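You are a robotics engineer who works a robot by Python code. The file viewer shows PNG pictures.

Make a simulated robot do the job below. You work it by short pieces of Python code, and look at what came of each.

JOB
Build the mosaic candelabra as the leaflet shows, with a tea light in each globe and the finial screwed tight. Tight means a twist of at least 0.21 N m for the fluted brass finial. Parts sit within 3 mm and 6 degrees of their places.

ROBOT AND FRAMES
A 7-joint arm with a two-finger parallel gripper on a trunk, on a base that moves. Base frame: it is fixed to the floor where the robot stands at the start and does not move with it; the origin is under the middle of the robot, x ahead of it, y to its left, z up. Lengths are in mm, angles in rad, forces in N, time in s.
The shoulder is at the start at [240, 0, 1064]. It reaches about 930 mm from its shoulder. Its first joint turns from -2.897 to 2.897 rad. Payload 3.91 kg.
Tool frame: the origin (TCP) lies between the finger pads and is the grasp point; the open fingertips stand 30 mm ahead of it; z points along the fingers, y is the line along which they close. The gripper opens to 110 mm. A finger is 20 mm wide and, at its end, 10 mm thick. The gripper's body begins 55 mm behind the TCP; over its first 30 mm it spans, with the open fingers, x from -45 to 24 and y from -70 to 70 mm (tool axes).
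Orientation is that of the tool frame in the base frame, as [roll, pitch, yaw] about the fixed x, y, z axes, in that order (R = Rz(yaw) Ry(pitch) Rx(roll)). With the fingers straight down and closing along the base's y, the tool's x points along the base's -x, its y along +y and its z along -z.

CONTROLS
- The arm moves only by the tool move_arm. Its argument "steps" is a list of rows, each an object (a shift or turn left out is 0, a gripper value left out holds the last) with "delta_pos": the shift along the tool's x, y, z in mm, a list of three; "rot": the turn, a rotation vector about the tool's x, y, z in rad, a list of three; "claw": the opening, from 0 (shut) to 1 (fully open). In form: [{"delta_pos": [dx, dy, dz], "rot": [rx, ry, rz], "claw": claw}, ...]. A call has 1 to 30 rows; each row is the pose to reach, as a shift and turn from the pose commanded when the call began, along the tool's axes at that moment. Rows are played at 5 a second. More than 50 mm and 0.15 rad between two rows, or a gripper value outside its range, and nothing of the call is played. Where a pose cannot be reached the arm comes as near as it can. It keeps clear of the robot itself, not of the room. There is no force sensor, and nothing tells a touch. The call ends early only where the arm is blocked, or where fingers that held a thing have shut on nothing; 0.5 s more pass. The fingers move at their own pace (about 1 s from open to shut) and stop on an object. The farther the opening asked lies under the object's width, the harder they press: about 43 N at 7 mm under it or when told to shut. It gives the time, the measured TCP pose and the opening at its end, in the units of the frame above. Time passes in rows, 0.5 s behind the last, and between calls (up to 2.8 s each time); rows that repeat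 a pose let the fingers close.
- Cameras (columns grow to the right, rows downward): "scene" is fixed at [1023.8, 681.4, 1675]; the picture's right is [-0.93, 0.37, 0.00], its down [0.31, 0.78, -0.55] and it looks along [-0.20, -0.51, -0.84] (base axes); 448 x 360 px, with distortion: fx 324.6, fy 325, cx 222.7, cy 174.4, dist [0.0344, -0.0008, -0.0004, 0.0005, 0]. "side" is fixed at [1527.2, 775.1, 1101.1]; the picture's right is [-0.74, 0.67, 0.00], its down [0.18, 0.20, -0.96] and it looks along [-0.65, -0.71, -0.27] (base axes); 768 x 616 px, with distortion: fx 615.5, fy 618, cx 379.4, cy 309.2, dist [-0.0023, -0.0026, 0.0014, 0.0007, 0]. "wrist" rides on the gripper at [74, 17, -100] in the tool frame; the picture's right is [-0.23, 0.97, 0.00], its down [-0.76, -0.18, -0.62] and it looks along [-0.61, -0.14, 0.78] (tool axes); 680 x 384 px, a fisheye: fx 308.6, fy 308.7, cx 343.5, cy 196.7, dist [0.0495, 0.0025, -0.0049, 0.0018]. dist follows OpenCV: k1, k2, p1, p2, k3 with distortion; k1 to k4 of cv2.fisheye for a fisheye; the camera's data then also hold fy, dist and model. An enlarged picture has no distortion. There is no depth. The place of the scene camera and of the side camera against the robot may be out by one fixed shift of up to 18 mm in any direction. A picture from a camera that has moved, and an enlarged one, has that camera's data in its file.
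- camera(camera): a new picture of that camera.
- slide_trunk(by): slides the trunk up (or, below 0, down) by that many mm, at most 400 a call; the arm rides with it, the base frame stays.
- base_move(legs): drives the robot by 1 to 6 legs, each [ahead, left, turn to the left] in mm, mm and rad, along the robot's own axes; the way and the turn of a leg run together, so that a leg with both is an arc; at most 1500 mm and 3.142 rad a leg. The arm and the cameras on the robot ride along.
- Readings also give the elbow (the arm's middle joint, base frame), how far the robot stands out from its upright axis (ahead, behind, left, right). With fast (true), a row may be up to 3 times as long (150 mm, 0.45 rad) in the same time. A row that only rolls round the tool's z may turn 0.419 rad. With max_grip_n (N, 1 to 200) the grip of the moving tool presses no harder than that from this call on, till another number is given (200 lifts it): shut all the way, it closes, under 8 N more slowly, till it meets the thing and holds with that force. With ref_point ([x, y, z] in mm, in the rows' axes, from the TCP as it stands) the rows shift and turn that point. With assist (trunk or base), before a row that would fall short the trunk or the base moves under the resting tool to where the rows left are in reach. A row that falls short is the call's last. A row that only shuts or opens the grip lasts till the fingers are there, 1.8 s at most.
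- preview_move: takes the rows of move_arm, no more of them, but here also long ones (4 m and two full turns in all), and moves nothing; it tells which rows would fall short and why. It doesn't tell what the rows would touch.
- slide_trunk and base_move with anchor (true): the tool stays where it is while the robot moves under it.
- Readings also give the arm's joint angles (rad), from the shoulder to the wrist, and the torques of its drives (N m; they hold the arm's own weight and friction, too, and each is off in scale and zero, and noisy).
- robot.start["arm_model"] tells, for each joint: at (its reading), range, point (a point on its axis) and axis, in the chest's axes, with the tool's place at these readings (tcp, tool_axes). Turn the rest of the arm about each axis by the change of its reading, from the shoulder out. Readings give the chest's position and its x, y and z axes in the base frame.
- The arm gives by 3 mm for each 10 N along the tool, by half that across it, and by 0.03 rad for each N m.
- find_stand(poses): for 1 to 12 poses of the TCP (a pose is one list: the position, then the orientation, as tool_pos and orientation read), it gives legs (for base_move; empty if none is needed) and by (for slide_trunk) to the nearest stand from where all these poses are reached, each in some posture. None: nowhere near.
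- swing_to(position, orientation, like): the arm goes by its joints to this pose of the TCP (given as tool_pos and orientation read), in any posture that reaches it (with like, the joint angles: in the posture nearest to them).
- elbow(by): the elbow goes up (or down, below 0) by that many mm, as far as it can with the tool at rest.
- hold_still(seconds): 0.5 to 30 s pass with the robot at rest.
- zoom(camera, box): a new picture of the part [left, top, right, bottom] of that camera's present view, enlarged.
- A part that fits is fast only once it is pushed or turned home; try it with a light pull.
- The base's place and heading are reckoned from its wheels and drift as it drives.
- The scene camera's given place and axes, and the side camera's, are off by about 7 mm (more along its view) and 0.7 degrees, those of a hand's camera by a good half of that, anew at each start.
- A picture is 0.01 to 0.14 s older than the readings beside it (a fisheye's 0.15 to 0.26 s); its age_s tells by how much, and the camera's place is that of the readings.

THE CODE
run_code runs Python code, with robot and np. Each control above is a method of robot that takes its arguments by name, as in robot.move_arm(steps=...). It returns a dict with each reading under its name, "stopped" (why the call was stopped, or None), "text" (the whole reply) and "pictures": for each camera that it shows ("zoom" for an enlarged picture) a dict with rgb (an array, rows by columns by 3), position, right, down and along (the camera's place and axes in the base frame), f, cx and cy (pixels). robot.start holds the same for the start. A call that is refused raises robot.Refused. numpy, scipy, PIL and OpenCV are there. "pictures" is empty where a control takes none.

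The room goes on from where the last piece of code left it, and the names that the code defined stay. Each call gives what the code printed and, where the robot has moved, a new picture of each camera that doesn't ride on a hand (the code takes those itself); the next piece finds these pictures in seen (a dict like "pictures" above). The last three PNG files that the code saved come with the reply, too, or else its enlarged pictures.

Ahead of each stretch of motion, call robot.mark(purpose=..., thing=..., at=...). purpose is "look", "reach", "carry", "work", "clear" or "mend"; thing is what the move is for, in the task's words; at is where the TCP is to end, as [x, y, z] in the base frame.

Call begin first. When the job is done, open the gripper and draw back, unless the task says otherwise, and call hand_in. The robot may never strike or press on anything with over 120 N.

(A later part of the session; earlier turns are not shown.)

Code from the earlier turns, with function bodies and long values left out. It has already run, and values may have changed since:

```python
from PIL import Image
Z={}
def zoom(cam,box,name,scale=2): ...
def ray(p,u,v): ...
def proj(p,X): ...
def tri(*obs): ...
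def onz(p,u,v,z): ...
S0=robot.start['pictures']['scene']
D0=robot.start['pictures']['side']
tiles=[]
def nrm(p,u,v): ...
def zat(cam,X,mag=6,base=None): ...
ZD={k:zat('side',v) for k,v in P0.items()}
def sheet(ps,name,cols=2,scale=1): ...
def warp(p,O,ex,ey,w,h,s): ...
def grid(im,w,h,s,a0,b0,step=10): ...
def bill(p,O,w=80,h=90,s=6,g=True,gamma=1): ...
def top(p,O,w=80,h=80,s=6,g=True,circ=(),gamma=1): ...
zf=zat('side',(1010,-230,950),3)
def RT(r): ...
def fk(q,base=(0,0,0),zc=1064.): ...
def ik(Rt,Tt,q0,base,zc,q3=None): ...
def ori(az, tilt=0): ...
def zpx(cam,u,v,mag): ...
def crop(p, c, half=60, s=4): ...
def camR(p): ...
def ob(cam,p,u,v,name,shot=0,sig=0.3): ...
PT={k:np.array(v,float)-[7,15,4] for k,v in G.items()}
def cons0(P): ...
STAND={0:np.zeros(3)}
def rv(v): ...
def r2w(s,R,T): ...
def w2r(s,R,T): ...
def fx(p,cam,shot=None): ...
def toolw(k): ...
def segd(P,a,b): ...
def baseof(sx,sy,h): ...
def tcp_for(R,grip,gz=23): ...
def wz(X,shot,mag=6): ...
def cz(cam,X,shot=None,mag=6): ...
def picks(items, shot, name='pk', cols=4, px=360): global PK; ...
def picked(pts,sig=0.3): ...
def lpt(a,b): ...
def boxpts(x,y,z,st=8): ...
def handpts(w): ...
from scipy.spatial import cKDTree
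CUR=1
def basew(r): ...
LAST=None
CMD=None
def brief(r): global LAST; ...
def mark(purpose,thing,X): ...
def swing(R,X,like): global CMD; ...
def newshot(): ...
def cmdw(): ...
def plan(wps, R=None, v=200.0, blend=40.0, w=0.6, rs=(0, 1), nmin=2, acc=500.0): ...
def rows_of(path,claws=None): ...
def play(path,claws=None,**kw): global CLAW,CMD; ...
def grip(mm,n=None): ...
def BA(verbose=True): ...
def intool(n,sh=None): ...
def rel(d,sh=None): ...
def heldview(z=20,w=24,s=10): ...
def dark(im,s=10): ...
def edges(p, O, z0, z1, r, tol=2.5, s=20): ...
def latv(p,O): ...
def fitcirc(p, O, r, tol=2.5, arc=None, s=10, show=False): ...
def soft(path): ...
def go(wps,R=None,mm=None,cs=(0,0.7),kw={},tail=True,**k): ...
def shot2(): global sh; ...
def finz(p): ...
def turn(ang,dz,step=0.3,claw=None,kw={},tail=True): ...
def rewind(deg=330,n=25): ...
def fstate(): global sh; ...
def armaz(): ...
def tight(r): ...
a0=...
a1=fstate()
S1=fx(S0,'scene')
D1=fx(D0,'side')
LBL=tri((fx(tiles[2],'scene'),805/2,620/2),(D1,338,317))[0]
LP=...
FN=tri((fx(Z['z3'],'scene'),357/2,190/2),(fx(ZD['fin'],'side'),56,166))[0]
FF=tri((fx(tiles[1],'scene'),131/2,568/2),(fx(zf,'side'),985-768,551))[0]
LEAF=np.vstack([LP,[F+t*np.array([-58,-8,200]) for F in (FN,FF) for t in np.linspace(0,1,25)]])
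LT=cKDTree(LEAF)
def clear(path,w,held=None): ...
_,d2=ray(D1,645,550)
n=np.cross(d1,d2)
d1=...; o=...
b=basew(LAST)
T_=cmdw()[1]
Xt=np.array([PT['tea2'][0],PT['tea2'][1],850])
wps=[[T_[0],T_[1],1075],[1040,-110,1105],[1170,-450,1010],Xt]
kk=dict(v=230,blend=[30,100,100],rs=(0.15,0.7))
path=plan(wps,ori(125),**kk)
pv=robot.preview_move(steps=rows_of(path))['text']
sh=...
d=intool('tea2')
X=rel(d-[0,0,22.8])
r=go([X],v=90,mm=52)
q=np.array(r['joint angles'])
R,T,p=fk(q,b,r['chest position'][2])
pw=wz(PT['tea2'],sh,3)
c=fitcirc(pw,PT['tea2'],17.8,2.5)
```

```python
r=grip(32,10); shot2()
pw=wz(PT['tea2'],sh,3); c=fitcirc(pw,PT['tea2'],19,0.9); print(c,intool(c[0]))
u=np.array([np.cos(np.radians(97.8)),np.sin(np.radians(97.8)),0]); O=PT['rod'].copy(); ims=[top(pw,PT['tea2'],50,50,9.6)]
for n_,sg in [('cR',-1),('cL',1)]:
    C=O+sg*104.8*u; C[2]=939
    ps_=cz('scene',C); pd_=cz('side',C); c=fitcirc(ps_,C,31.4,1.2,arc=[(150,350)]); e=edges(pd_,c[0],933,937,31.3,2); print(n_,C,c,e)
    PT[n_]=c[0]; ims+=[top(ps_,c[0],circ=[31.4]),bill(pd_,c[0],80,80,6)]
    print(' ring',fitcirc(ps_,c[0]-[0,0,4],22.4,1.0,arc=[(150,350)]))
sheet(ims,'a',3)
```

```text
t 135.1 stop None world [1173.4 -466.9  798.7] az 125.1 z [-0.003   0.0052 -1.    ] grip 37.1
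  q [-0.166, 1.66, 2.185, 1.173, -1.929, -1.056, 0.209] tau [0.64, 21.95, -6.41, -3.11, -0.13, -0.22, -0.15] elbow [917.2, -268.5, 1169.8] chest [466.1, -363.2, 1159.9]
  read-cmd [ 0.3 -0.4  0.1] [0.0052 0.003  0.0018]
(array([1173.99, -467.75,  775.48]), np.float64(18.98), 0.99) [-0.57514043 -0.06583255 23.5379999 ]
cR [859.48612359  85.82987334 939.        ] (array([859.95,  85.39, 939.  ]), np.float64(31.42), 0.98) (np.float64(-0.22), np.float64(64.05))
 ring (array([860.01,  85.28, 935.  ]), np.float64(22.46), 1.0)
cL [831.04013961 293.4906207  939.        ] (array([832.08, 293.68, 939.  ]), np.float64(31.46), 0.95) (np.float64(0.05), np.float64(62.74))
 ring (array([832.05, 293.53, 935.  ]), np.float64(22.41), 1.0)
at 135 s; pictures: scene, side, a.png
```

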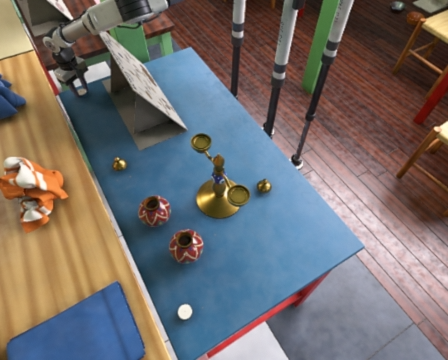

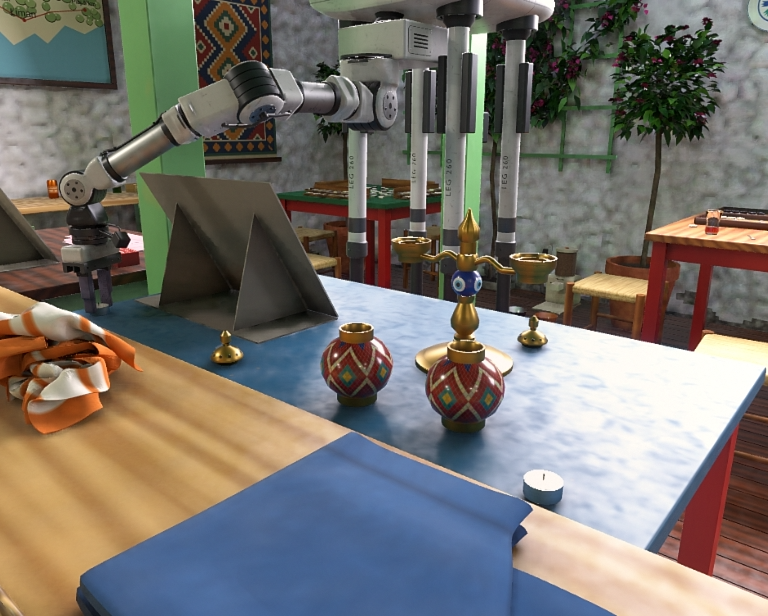

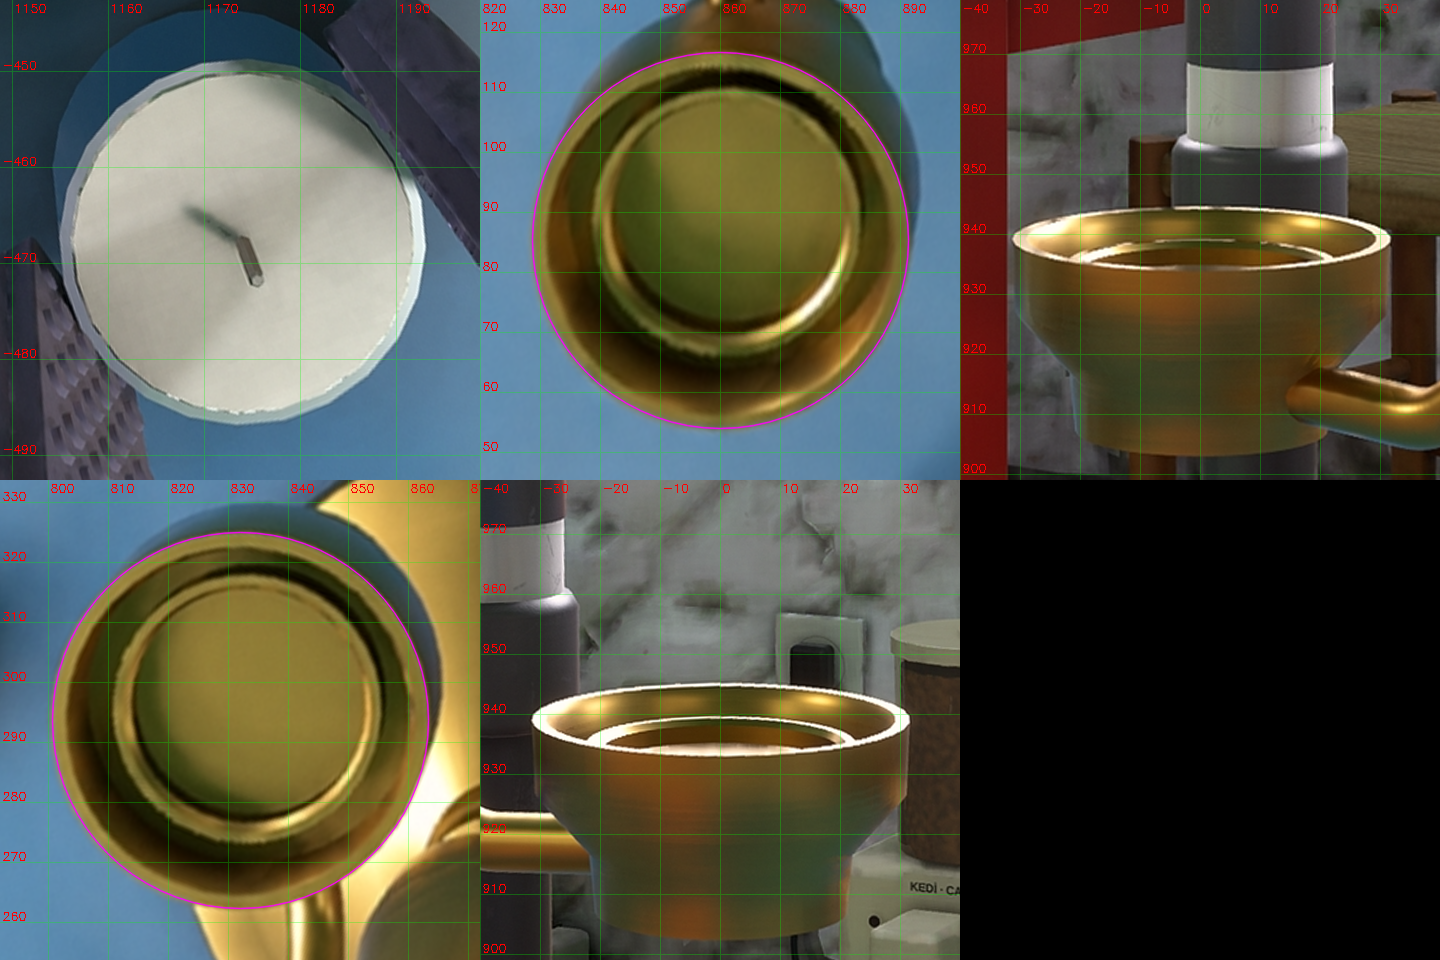

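```python
T_=cmdw()[1]; C=PT['cR']; Xc=np.array([C[0]-0.5,C[1]+0.9,983])
wps=[[1172,-460,1000],[1060,-110,1115],[865,80,1040],Xc]
kk=dict(v=220,blend=[110,90,30],rs=(0.15,0.7))
held=boxpts((-19,19),(-19,19),(23,39))
path=plan(wps,ori(130),**kk); print(len(path),clear(path,38,held))
pv=robot.preview_move(steps=rows_of(path))['text']; print(pv)
def cupcheck(C,zt,rt,tol=0.9):
    global sh
    sh=newshot(); R,T=toolw(sh); pw=wz((T+R@[0,0,zt]+C)/2,sh,2.6); pd_=cz('side',C+[0,0,10])
    c1=fitcirc(pw,T+R@[-0.5,0,zt],rt,tol); az=np.degrees(np.arctan2(R[1,0],R[0,0]))-14
    print('held',c1,intool(c1[0]).round(2))
    sheet([top(pw,C,90,90,8,circ=[31.4]),bill(pd_,C+[0,0,10],90,90,8)],'a',2); return pw,pd_
if pv.startswith('every') and min(clear(path,38,held))>30:
    mark('carry','far tea light',Xc-[0,0,13])
    r=go(wps,ori(130),**kk)
    pw,pd_=cupcheck(C,23.5,19)
```

```text
23 [76, 76, 76, 63, 61, 62, 70, 75, 67, 60, 55, 54, 53, 46, 40, 36, 60, 96, 132, 168, 189, 186, 185]
every row is in reach
t 140.3 stop None world [861.5  85.  981.1] az 129.9 z [ 5.e-04  4.e-04 -1.e+00] grip 36.6
  q [-1.691, 1.745, 1.656, 1.696, -1.733, -1.466, 1.018] tau [1.1, 17.33, -8.73, -1.8, -0.11, -0.21, -0.11] elbow [508.5, 1.9, 1218.5] chest [465.0, -363.1, 1160.3]
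  read-cmd [ 2.  -1.3 -1.9] [ 0.0004 -0.0005 -0.0015]
held (array([861.74,  84.43, 957.6 ]), np.float64(19.0), 0.93) [-0.58 -0.14 23.5 ]
at 140 s; pictures: scene, side, a.png
```

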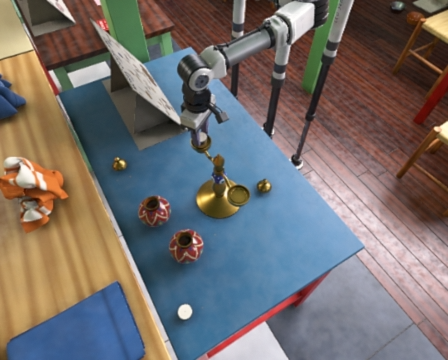

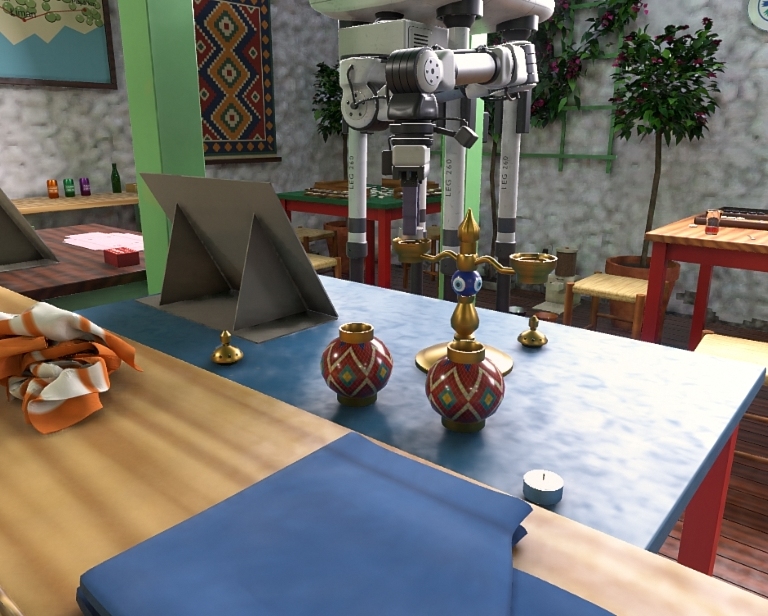

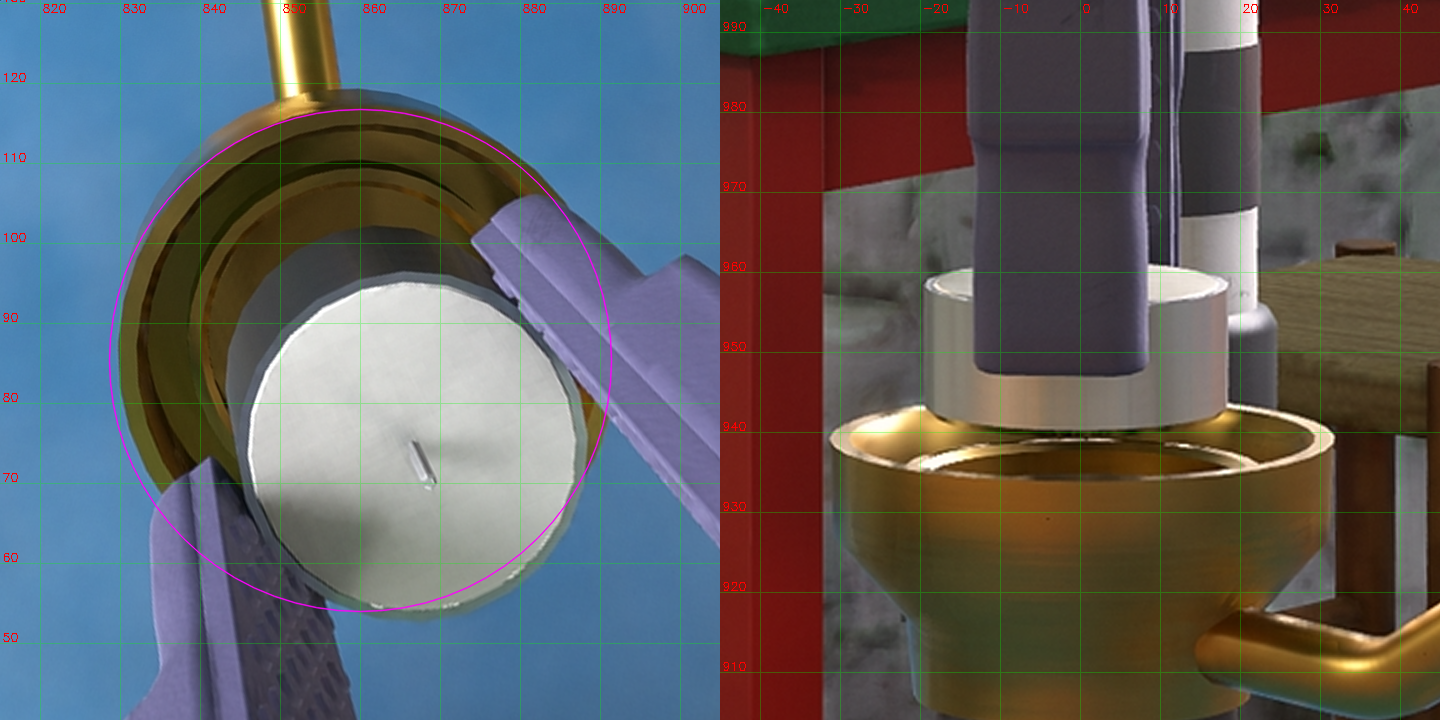

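```python
X=cmdw()[1]+[-0.35,0.55,-11.8]
r=go([X],v=30)
pw,pd_=cupcheck(C,23.5,19)
```

```text
t 141.6 stop None world [858.9  86.6 971. ] az 129.9 z [-5.e-04 -4.e-04 -1.e+00] grip 36.6
  q [-1.689, 1.728, 1.669, 1.693, -1.716, -1.457, 1.019] tau [0.4, 17.7, -8.81, -1.99, 0.02, -0.14, -0.14] elbow [506.9, 5.5, 1212.1] chest [465.0, -363.2, 1160.3]
  read-cmd [-0.2 -0.3 -0.2] [-0.0004  0.0005 -0.0015]
held (array([859.13,  86.01, 947.5 ]), np.float64(19.02), 0.92) [-0.59 -0.15 23.5 ]
at 142 s; pictures: scene, side, a.png
```

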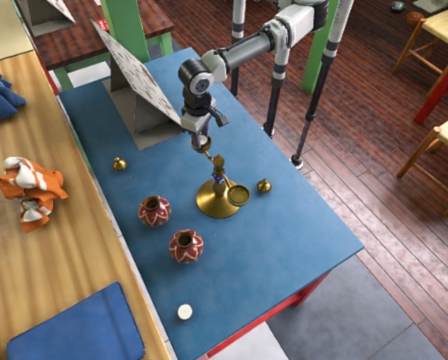

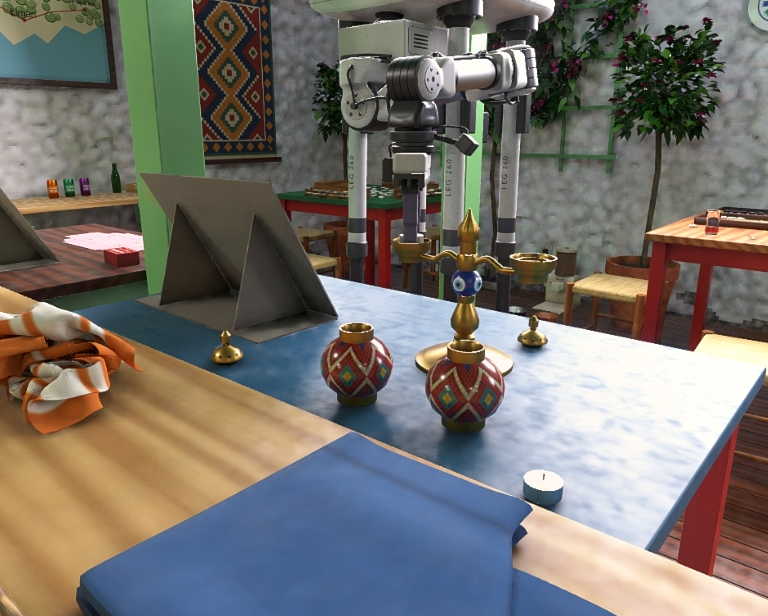

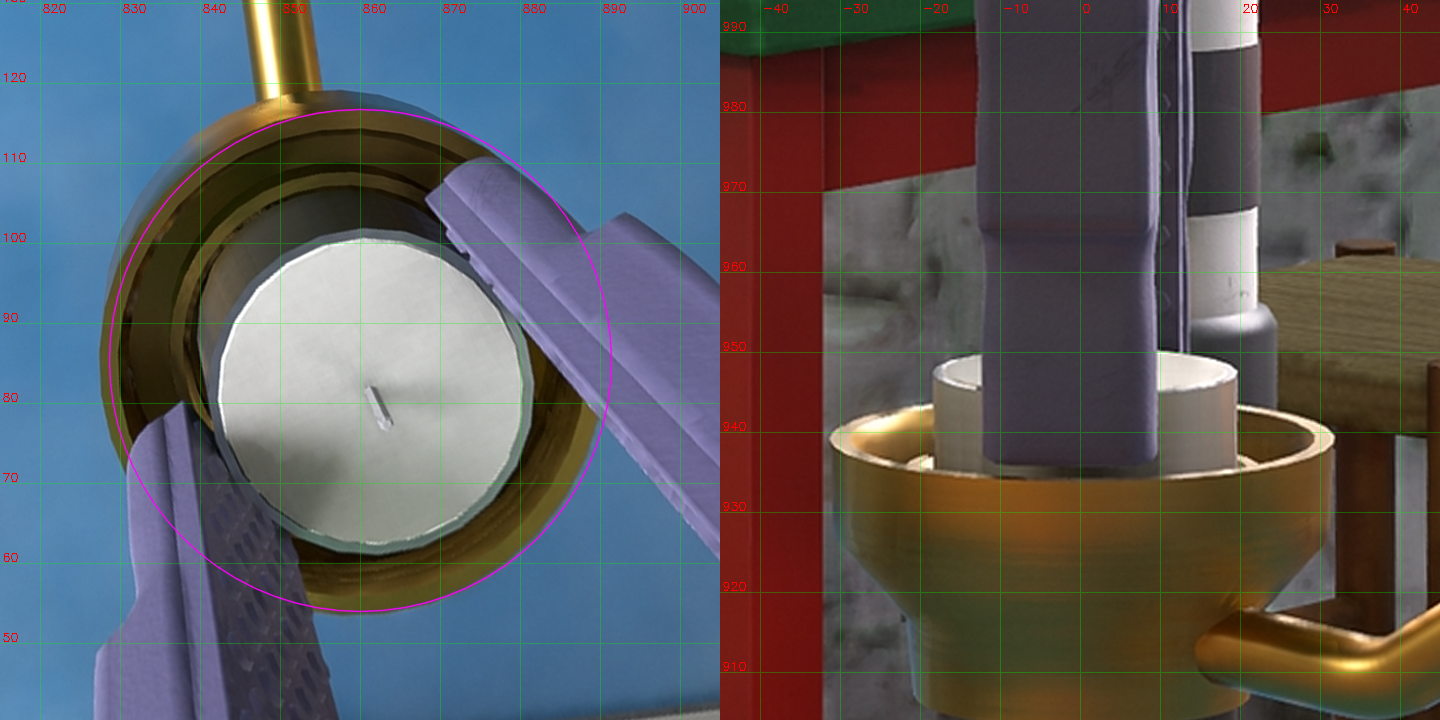

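```python
T_=cmdw()[1]
mark('clear','far tea light',[T_[0],T_[1],1062])
r=grip(48)
r=go([[T_[0],T_[1],1062]],v=160,mm=62,cs=(0.3,1),tail=False)
def drive(leg):
    global CUR,CMD
    r=robot.base_move(legs=[leg]); STAND[CUR+1]=STAND[CUR].copy(); CUR+=1; CMD=RT(r); brief(r); print(r['robot x, y, heading']); return r
mark('reach','near tea light',[760,529,1062])
r=drive([33,385,0.118])
sh=newshot()
Image.fromarray(robot.camera(camera='wrist')['pictures']['wrist']['rgb']).save('w.png')
for n_ in ['cR','cL']:
    PT[n_][2]=939.1
    for cam in ['scene','side']:
        p=fx({'scene':S0,'side':D0}[cam],cam); ob(cam,p,*proj(p,PT[n_])[0],n_)
picks([('wrist','cL',100,1),('wrist','g1',80,1),('wrist','tea1',80,1),('wrist','cap2',60,0),('scene','t_a4',60,0),('side','t_b4',60,0),('scene','cR',80,1),('side','cR',80,0)],sh,cols=4)
```

```text
t 142.4 stop None world [858.9  86.7 971. ] az 129.9 z [-5.e-04 -4.e-04 -1.e+00] grip 47.6
  q [-1.689, 1.728, 1.669, 1.693, -1.716, -1.457, 1.019] tau [0.61, 17.92, -8.68, -1.33, -0.1, -0.17, -0.15] elbow [506.9, 5.5, 1212.1] chest [465.0, -363.1, 1160.3]
  read-cmd [-0.2 -0.2 -0.2] [-0.0004  0.0005 -0.0015]
t 143.8 stop None world [ 859.    86.9 1062. ] az 129.9 z [ 0.002   0.0017 -1.    ] grip 62.0
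  q [-1.698, 1.845, 1.546, 1.655, -1.843, -1.571, 1.047] tau [0.42, 17.69, -8.69, -2.52, -0.17, -0.24, -0.15] elbow [508.2, -5.6, 1256.5] chest [465.0, -363.1, 1160.3]
  read-cmd [-0.1  0.   0. ] [ 0.0017 -0.002  -0.0015]
t 147.6 stop None world [ 759.   535.8 1060.7] az 137.0 z [-0.0011  0.0018 -1.    ] grip 62.0
  q [-1.696, 1.845, 1.546, 1.655, -1.843, -1.571, 1.045] tau [0.66, 17.48, -8.53, -2.41, -0.12, -0.19, -0.13] elbow [417.9, 401.5, 1255.2] chest [419.9, 41.3, 1159.4]
  read-cmd [0. 0. 0.] [0. 0. 0.]
[286.4, 3.7, 0.265]
at 148 s; pictures: scene, side, w.png, pk.png
```

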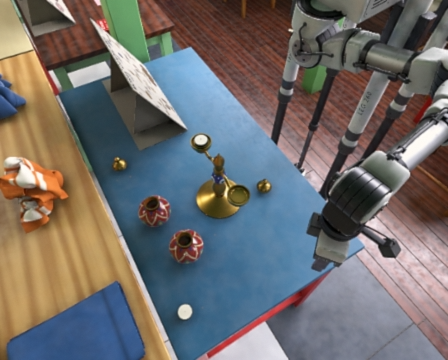

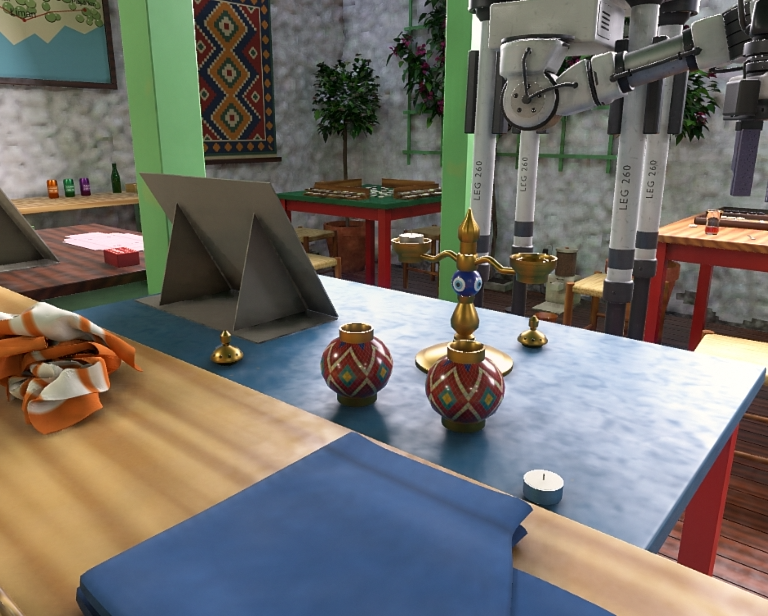

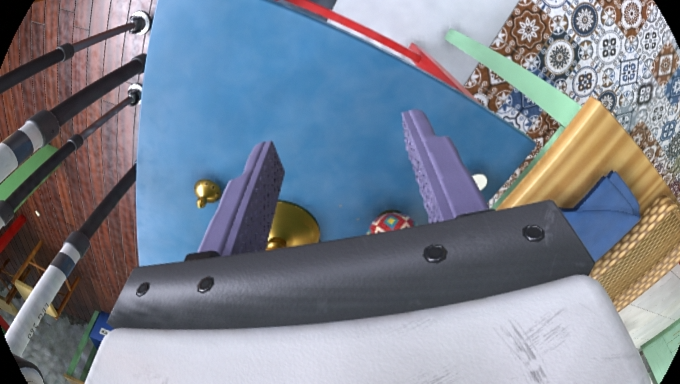

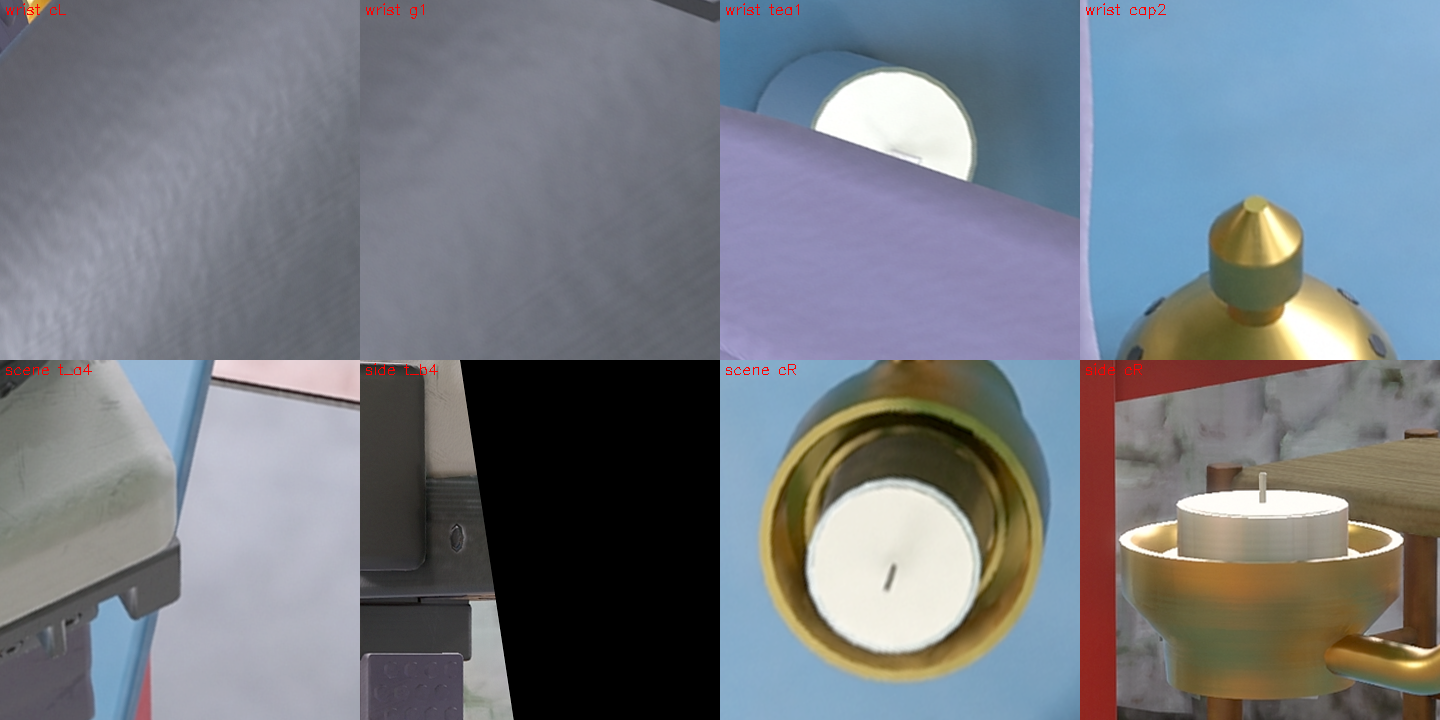

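```python
picked([(892,151),(1255,204)],2.5)
cam,n_,p,X_,ex,ey,w,_,_,px=PK[5]; Y=X_+ex*(97-180)*w/px-ey*(177-180)*w/px; ob('side',p,*proj(p,Y)[0],'t_b3',sh,0.5)
BA(False); b=basew(LAST); print(b)
Xt=np.array([PT['tea1'][0],PT['tea1'][1],838])
for n_,X,R in [('tea1',Xt-[0,0,40],ori(160)),('cap1',PT['cap1']+[0,0,8],ori(140)),('cap2',PT['cap2']+[0,0,8],ori(220,-15)),('cap2v',PT['cap2']+[0,0,8],ori(220))]:
    q,e=ik(R,X,np.array(LAST['joint angles']),b,1159,2.0); print(n_,q.round(2),round(e,1))
wps=[[1045,480,910],Xt]; kk=dict(v=210,blend=60)
path=plan(wps+[Xt-[0,0,42]],ori(140),**kk)
pv=robot.preview_move(steps=rows_of(path))['text']; print(pv)
if pv.startswith('every'):
    mark('reach','near tea light',Xt-[0,0,40])
    r=go(wps,ori(140),**kk); sh=newshot()
    picks([('wrist','tea1',60,1),('side','t_b4',40,0),('side','tea1',60,0),('wrist','g1',70,1)],sh,cols=4)
```

```text
res ('scene', 0, 't_b1') 0.82
cost 47.4 wrist [-1.6174e+00 -2.0590e-01 -3.9519e+00  2.0000e-03 -3.8000e-03  2.4000e-03] stand [ 3.0677 -9.7482 -0.0129] shot [ 7.900e-03 -2.360e-02  7.286e-01 -4.000e-04 -2.000e-04 -1.000e-04]
(np.float64(286.987617835779), np.float64(1.1571387696541713), np.float64(0.25212981176032967))
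tea1 [-0.73  1.48  2.    0.69 -1.85 -1.23  0.66] 0.0
cap1 [-0.13  1.6   2.    1.26 -1.74 -1.17 -0.14] 0.0
cap2 [-1.72  1.38  2.    2.43 -1.36 -1.54 -1.21] 0.0
cap2v [-2.04  0.95  2.02  2.57 -0.88 -1.87 -1.01] 3.8
every row is in reach
t 150.5 stop None world [1060.1  477.1  838.3] az 139.8 z [-0.0027  0.003  -1.    ] grip 62.0
  q [-0.787, 1.478, 1.787, 0.778, -1.655, -1.354, 0.96] tau [0.14, 24.28, -5.72, -1.06, -0.02, -0.1, -0.19] elbow [723.1, 364.6, 1121.6] chest [419.2, 40.9, 1160.7]
  read-cmd [-1.  -0.5  0.3] [ 0.003   0.0027 -0.0043]
at 151 s; pictures: scene, side, pk.png
```

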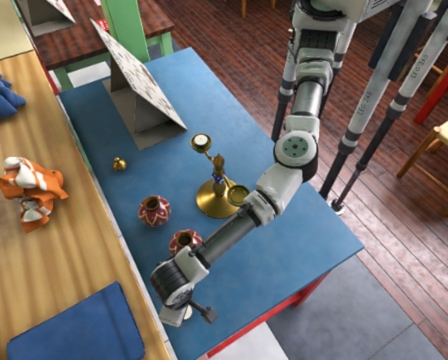

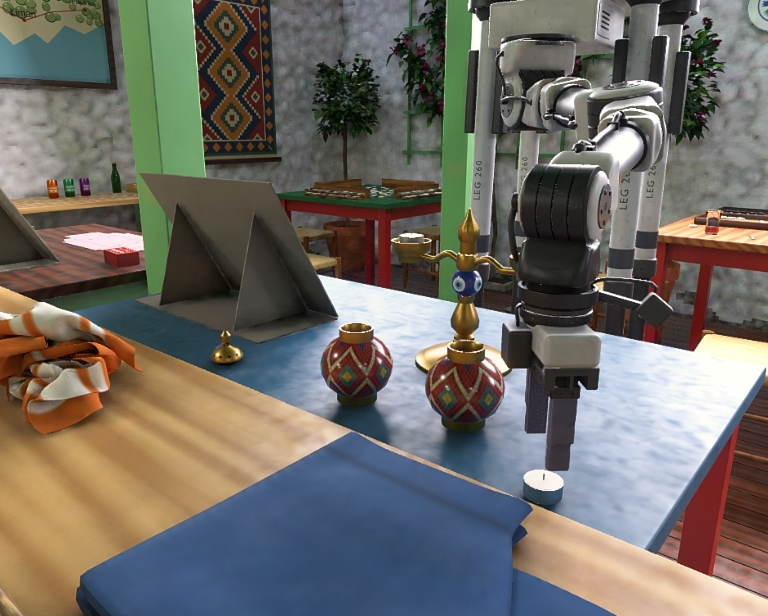

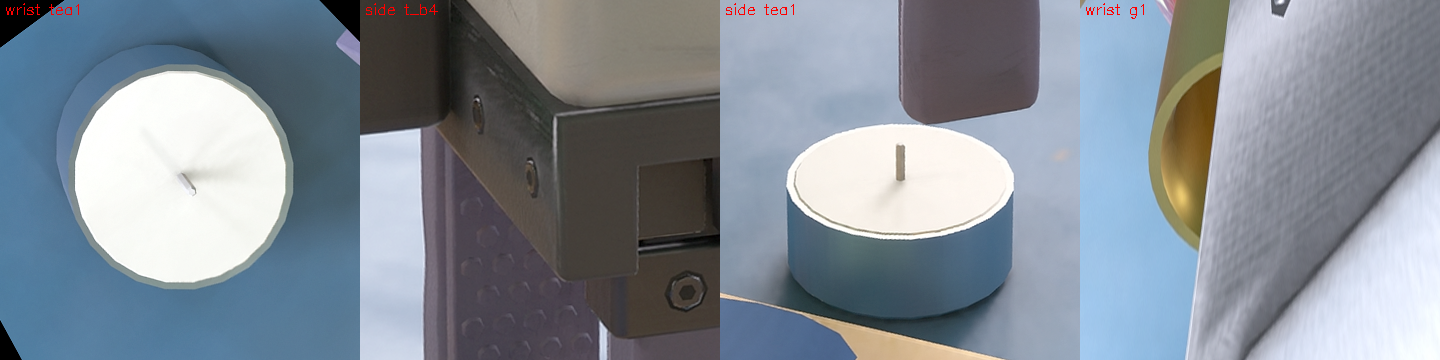

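```python
picked([(181,177),(531,177)])
BA(False); d=intool('tea1'); print(PT['tea1'],d,PT['cL'],PT['cR'])
X=rel(d-[0,0,22.9])
r=go([X],v=90,mm=52); shot2()
pw=wz(PT['tea1'],sh,3); c=fitcirc(pw,PT['tea1'],18,2.5); print(c,intool(c[0]))
if c[2]>0.5 and np.abs(intool(c[0])[:2]).max()<2.5:
    r=grip(32,10); shot2()
    pw=wz(PT['tea1'],sh,3); c=fitcirc(pw,c[0],18,1.5); print(c,intool(c[0]))
    sheet([top(pw,PT['tea1'],50,50,9.6),bill(cz('side',PT['tea1']),PT['tea1'],100,60,8)],'b',2)
    if 35<r['grip_width']<39:
        C=PT['cL']; off=ori(140)@np.r_[intool(c[0])[0],0,0]; Xc=np.array([C[0]-off[0],C[1]-off[1],984])
        mark('carry','near tea light',Xc-[0,0,13])
        r=go([[1055,475,940],[845,305,1035],Xc],v=200,blend=[80,30])
        pw,pd_=cupcheck(C,23.2,19)
```

```text
res ('scene', 0, 't_b1') 0.82
cost 47.8 wrist [-1.5491e+00 -2.1330e-01 -4.0152e+00  2.0000e-03 -3.9000e-03  2.3000e-03] stand [ 2.178  -9.7229 -0.0163] shot [-1.106e-01  1.500e-03  5.340e-02  6.000e-04  1.000e-04 -2.000e-04]
[1061.13223019  477.64529749  775.4629502 ] [-0.33342947  1.54885597 62.89104826] [832.08422312 293.75112146 939.00535191] [859.98223504  85.50146788 939.04148806]
t 151.9 stop None world [1061.7  478.8  798.4] az 139.9 z [-0.0027  0.003  -1.    ] grip 52.8
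  q [-0.74, 1.407, 1.778, 0.668, -1.628, -1.316, 1.009] tau [0.96, 23.59, -5.39, -1.0, -0.2, -0.26, -0.11] elbow [736.2, 346.3, 1093.5] chest [419.2, 41.0, 1160.7]
  read-cmd [-0.6  0.7  0.4] [0.003  0.0027 0.0017]
(array([1061.38,  478.02,  775.46]), np.float64(18.14), 0.72) [-0.4660092  -0.77551222 22.99077991]
t 153.7 stop None world [1061.8  478.7  798.4] az 139.9 z [-0.0027  0.003  -1.    ] grip 37.2
  q [-0.74, 1.407, 1.778, 0.667, -1.628, -1.316, 1.011] tau [0.59, 23.94, -5.17, -0.91, -0.12, -0.2, -0.15] elbow [736.2, 346.3, 1093.5] chest [419.2, 41.0, 1160.7]
  read-cmd [-0.5  0.6  0.4] [0.003  0.0027 0.0017]
(array([1061.86,  477.67,  775.46]), np.float64(18.14), 0.72) [-0.91790957 -0.71959347 22.9888116 ]
t 157.1 stop None world [830.3 293.4 984.2] az 139.9 z [-0.0027  0.003  -1.    ] grip 37.2
  q [-1.487, 1.819, 1.609, 2.196, -1.751, -1.4, 0.26] tau [0.25, 13.16, -7.89, -2.09, -0.1, -0.19, -0.11] elbow [491.3, 420.5, 1247.3] chest [419.7, 41.6, 1158.9]
  read-cmd [-1.1 -1.   0.2] [0.003  0.0027 0.0017]
held (array([830.78, 292.87, 961.  ]), np.float64(18.9), 0.93) [-0.82 -0.05 23.2 ]
at 157 s; pictures: scene, side, b.png, a.png
```

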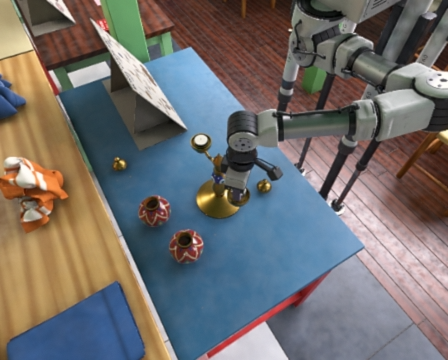

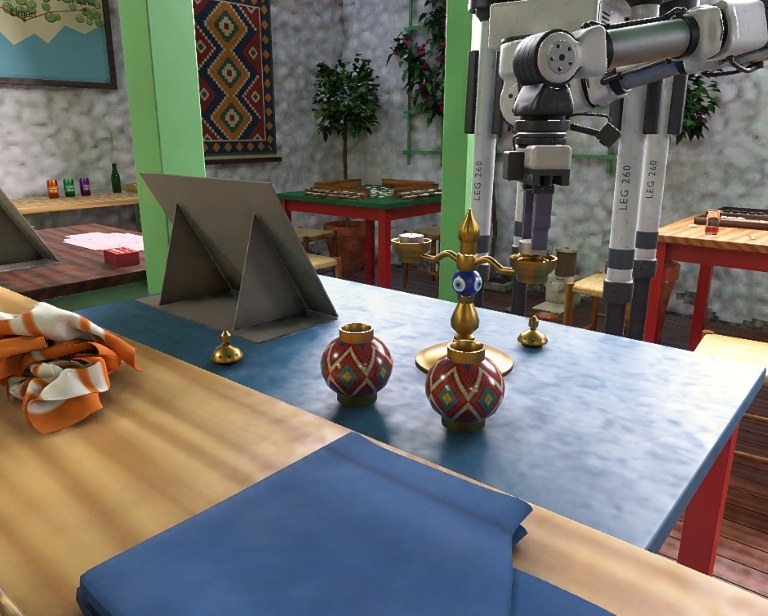

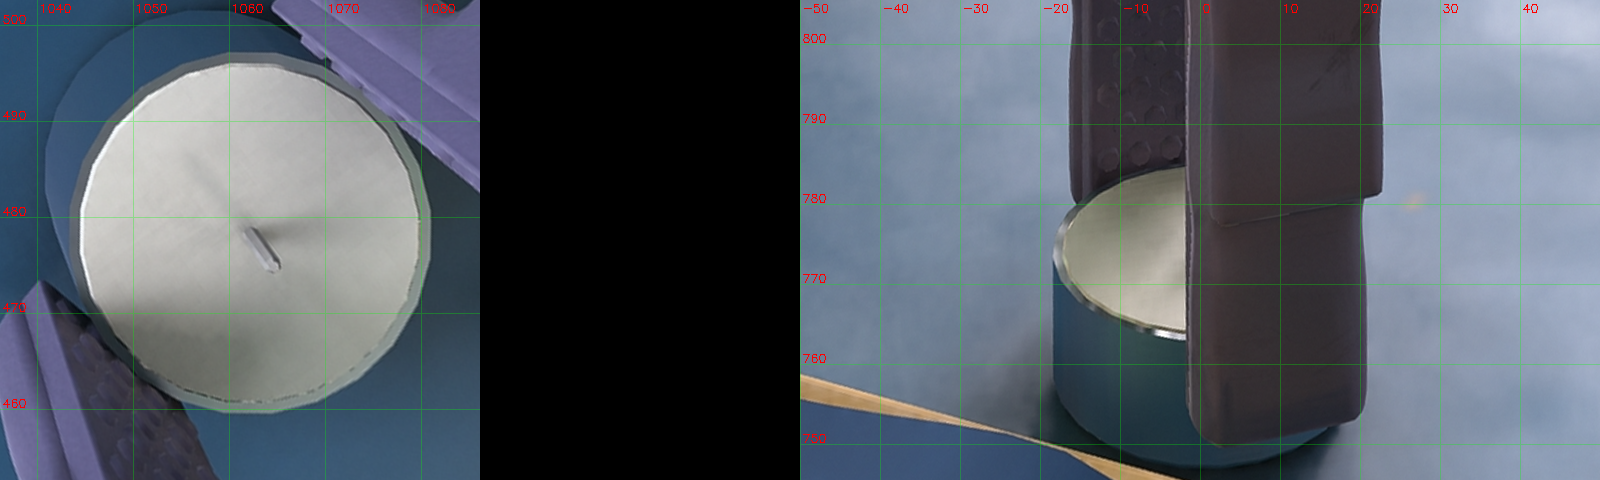

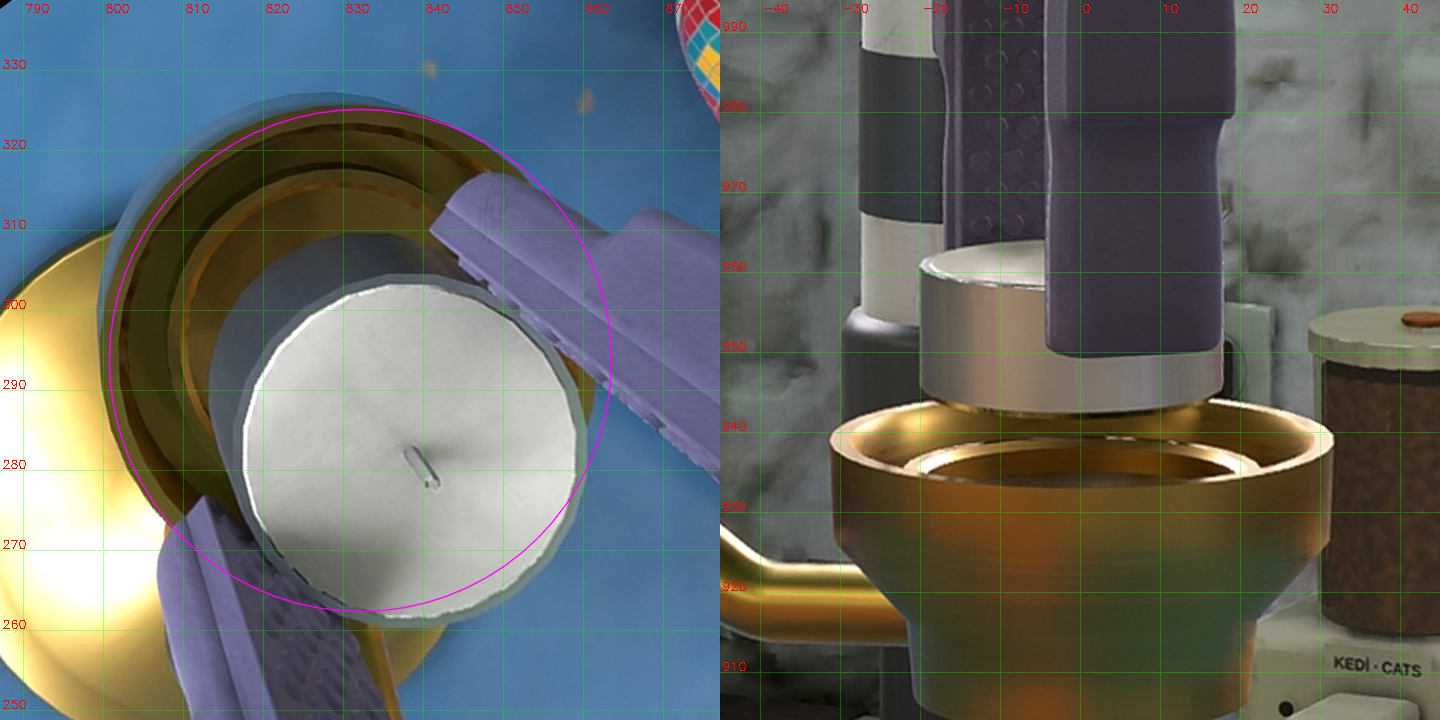

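```python
X=cmdw()[1]+[0.0,1.2,-13.3]
r=go([cmdw()[1]+[0,1.2,-4],X],v=30,blend=2)
pw,pd_=cupcheck(C,23.2,19)
ims=[]
for n_ in ['g1','g2']:
    Og=PT[n_]-[0,0,17]; ims.append(top(cz('scene',Og),Og,110,110,6)); print(PT[n_])
sheet(ims,'b',2)
```

```text
t 158.4 stop None world [829.7 295.6 970.7] az 139.9 z [-0.0027  0.003  -1.    ] grip 37.2
  q [-1.482, 1.799, 1.639, 2.192, -1.717, -1.388, 0.26] tau [0.71, 13.25, -7.61, -1.36, -0.05, -0.11, -0.19] elbow [489.2, 416.1, 1240.8] chest [419.6, 41.6, 1158.9]
  read-cmd [-1.7  0.   0. ] [0.003  0.0027 0.0017]
held (array([830.22, 295.07, 947.5 ]), np.float64(18.91), 0.92) [-0.83 -0.06 23.2 ]
[1001.61160866  323.81199576  859.48217711]
[1053.15384778  182.03219123  859.49032136]
at 158 s; pictures: scene, side, a.png, b.png
```

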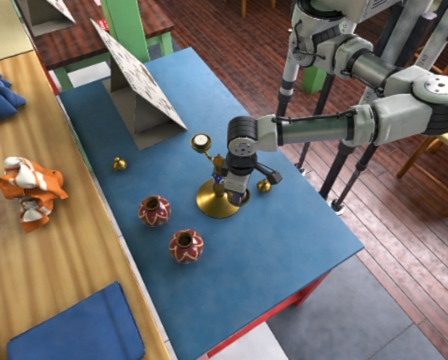

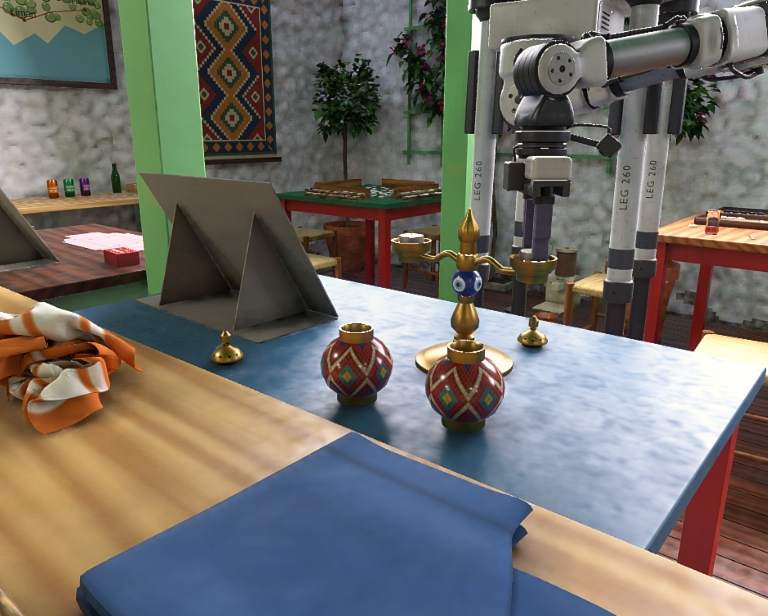

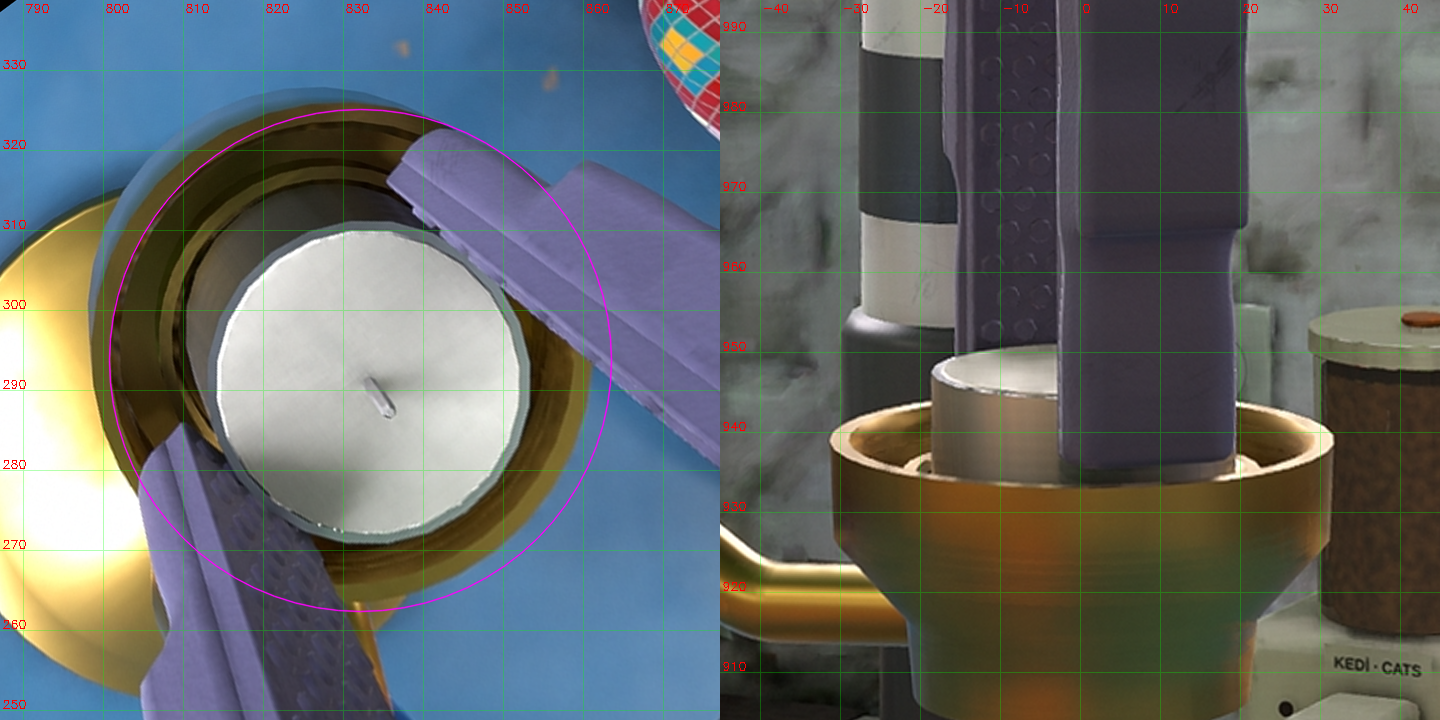

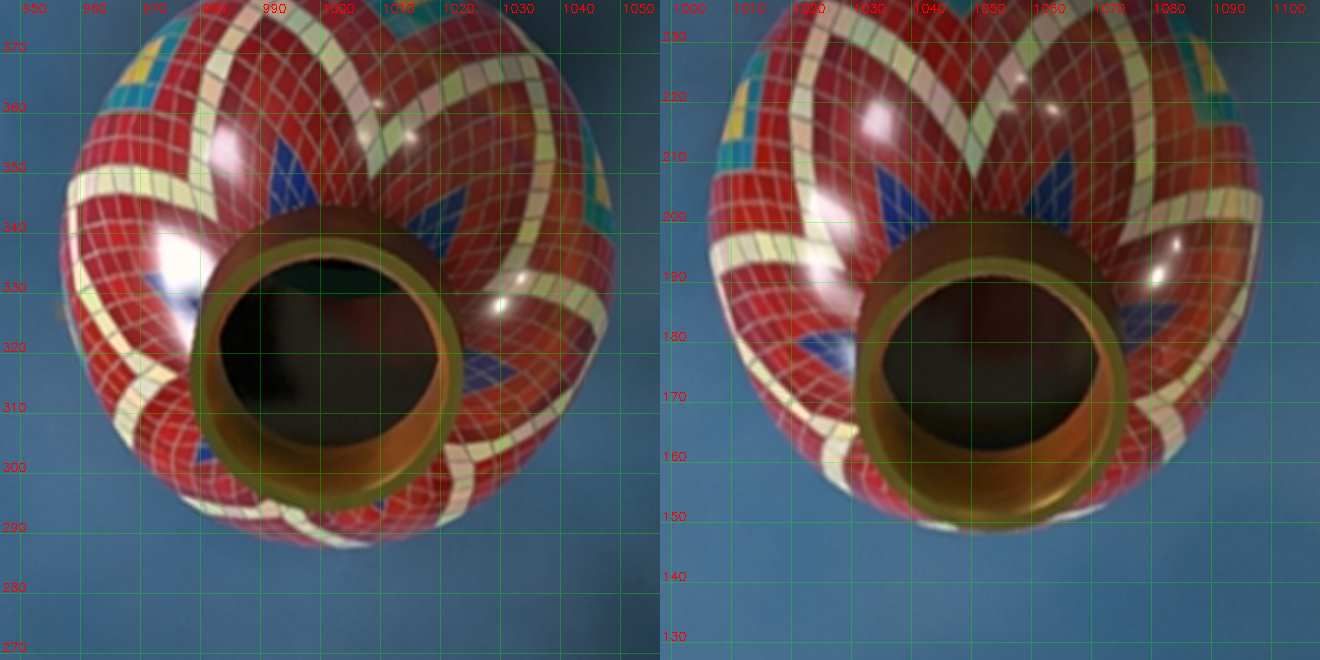

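```python
T_=cmdw()[1]; CLCMD=T_+ori(140)@[-0.83,0,0]; print(CLCMD)
mark('clear','near tea light',T_+[0,0,40])
r=grip(48)
Xg=PT['g1']+[0,0,50]
mark('reach','first mosaic globe',Xg-[0,0,31])
r=go([T_+[0,0,45],[990,322,985],Xg],ori(118),mm=70,cs=(0.15,0.6),v=170,blend=[25,50],rs=(0.15,0.9)); sh=newshot()
picks([('wrist','g1',70,1),('side','t_a4',40,0),('side','t_a1',40,0),('side','g1',70,0),('scene','cL',80,1),('side','cL',80,0)],sh,cols=3)
```

```text
[832.01688048 295.00762864 970.7       ]
t 159.2 stop None world [829.7 295.6 970.6] az 139.9 z [-0.0027  0.003  -1.    ] grip 48.2
  q [-1.482, 1.799, 1.639, 2.192, -1.717, -1.388, 0.26] tau [0.61, 13.86, -7.77, -1.59, -0.14, -0.19, -0.13] elbow [489.2, 416.1, 1240.8] chest [419.6, 41.6, 1158.9]
  read-cmd [-1.7  0.  -0.1] [0.003  0.0027 0.0017]
t 161.7 stop None world [1001.3  324.1  911.2] az 118.1 z [-0.0033  0.0028 -1.    ] grip 69.1
  q [-1.031, 1.642, 1.754, 1.6, -1.637, -1.391, 0.771] tau [0.62, 18.43, -8.54, -0.98, -0.03, -0.11, -0.2] elbow [648.7, 405.4, 1178.8] chest [419.7, 41.7, 1158.9]
  read-cmd [-0.3  0.3  1.7] [0.0027 0.0033 0.0023]
at 162 s; pictures: scene, side, pk.png
```

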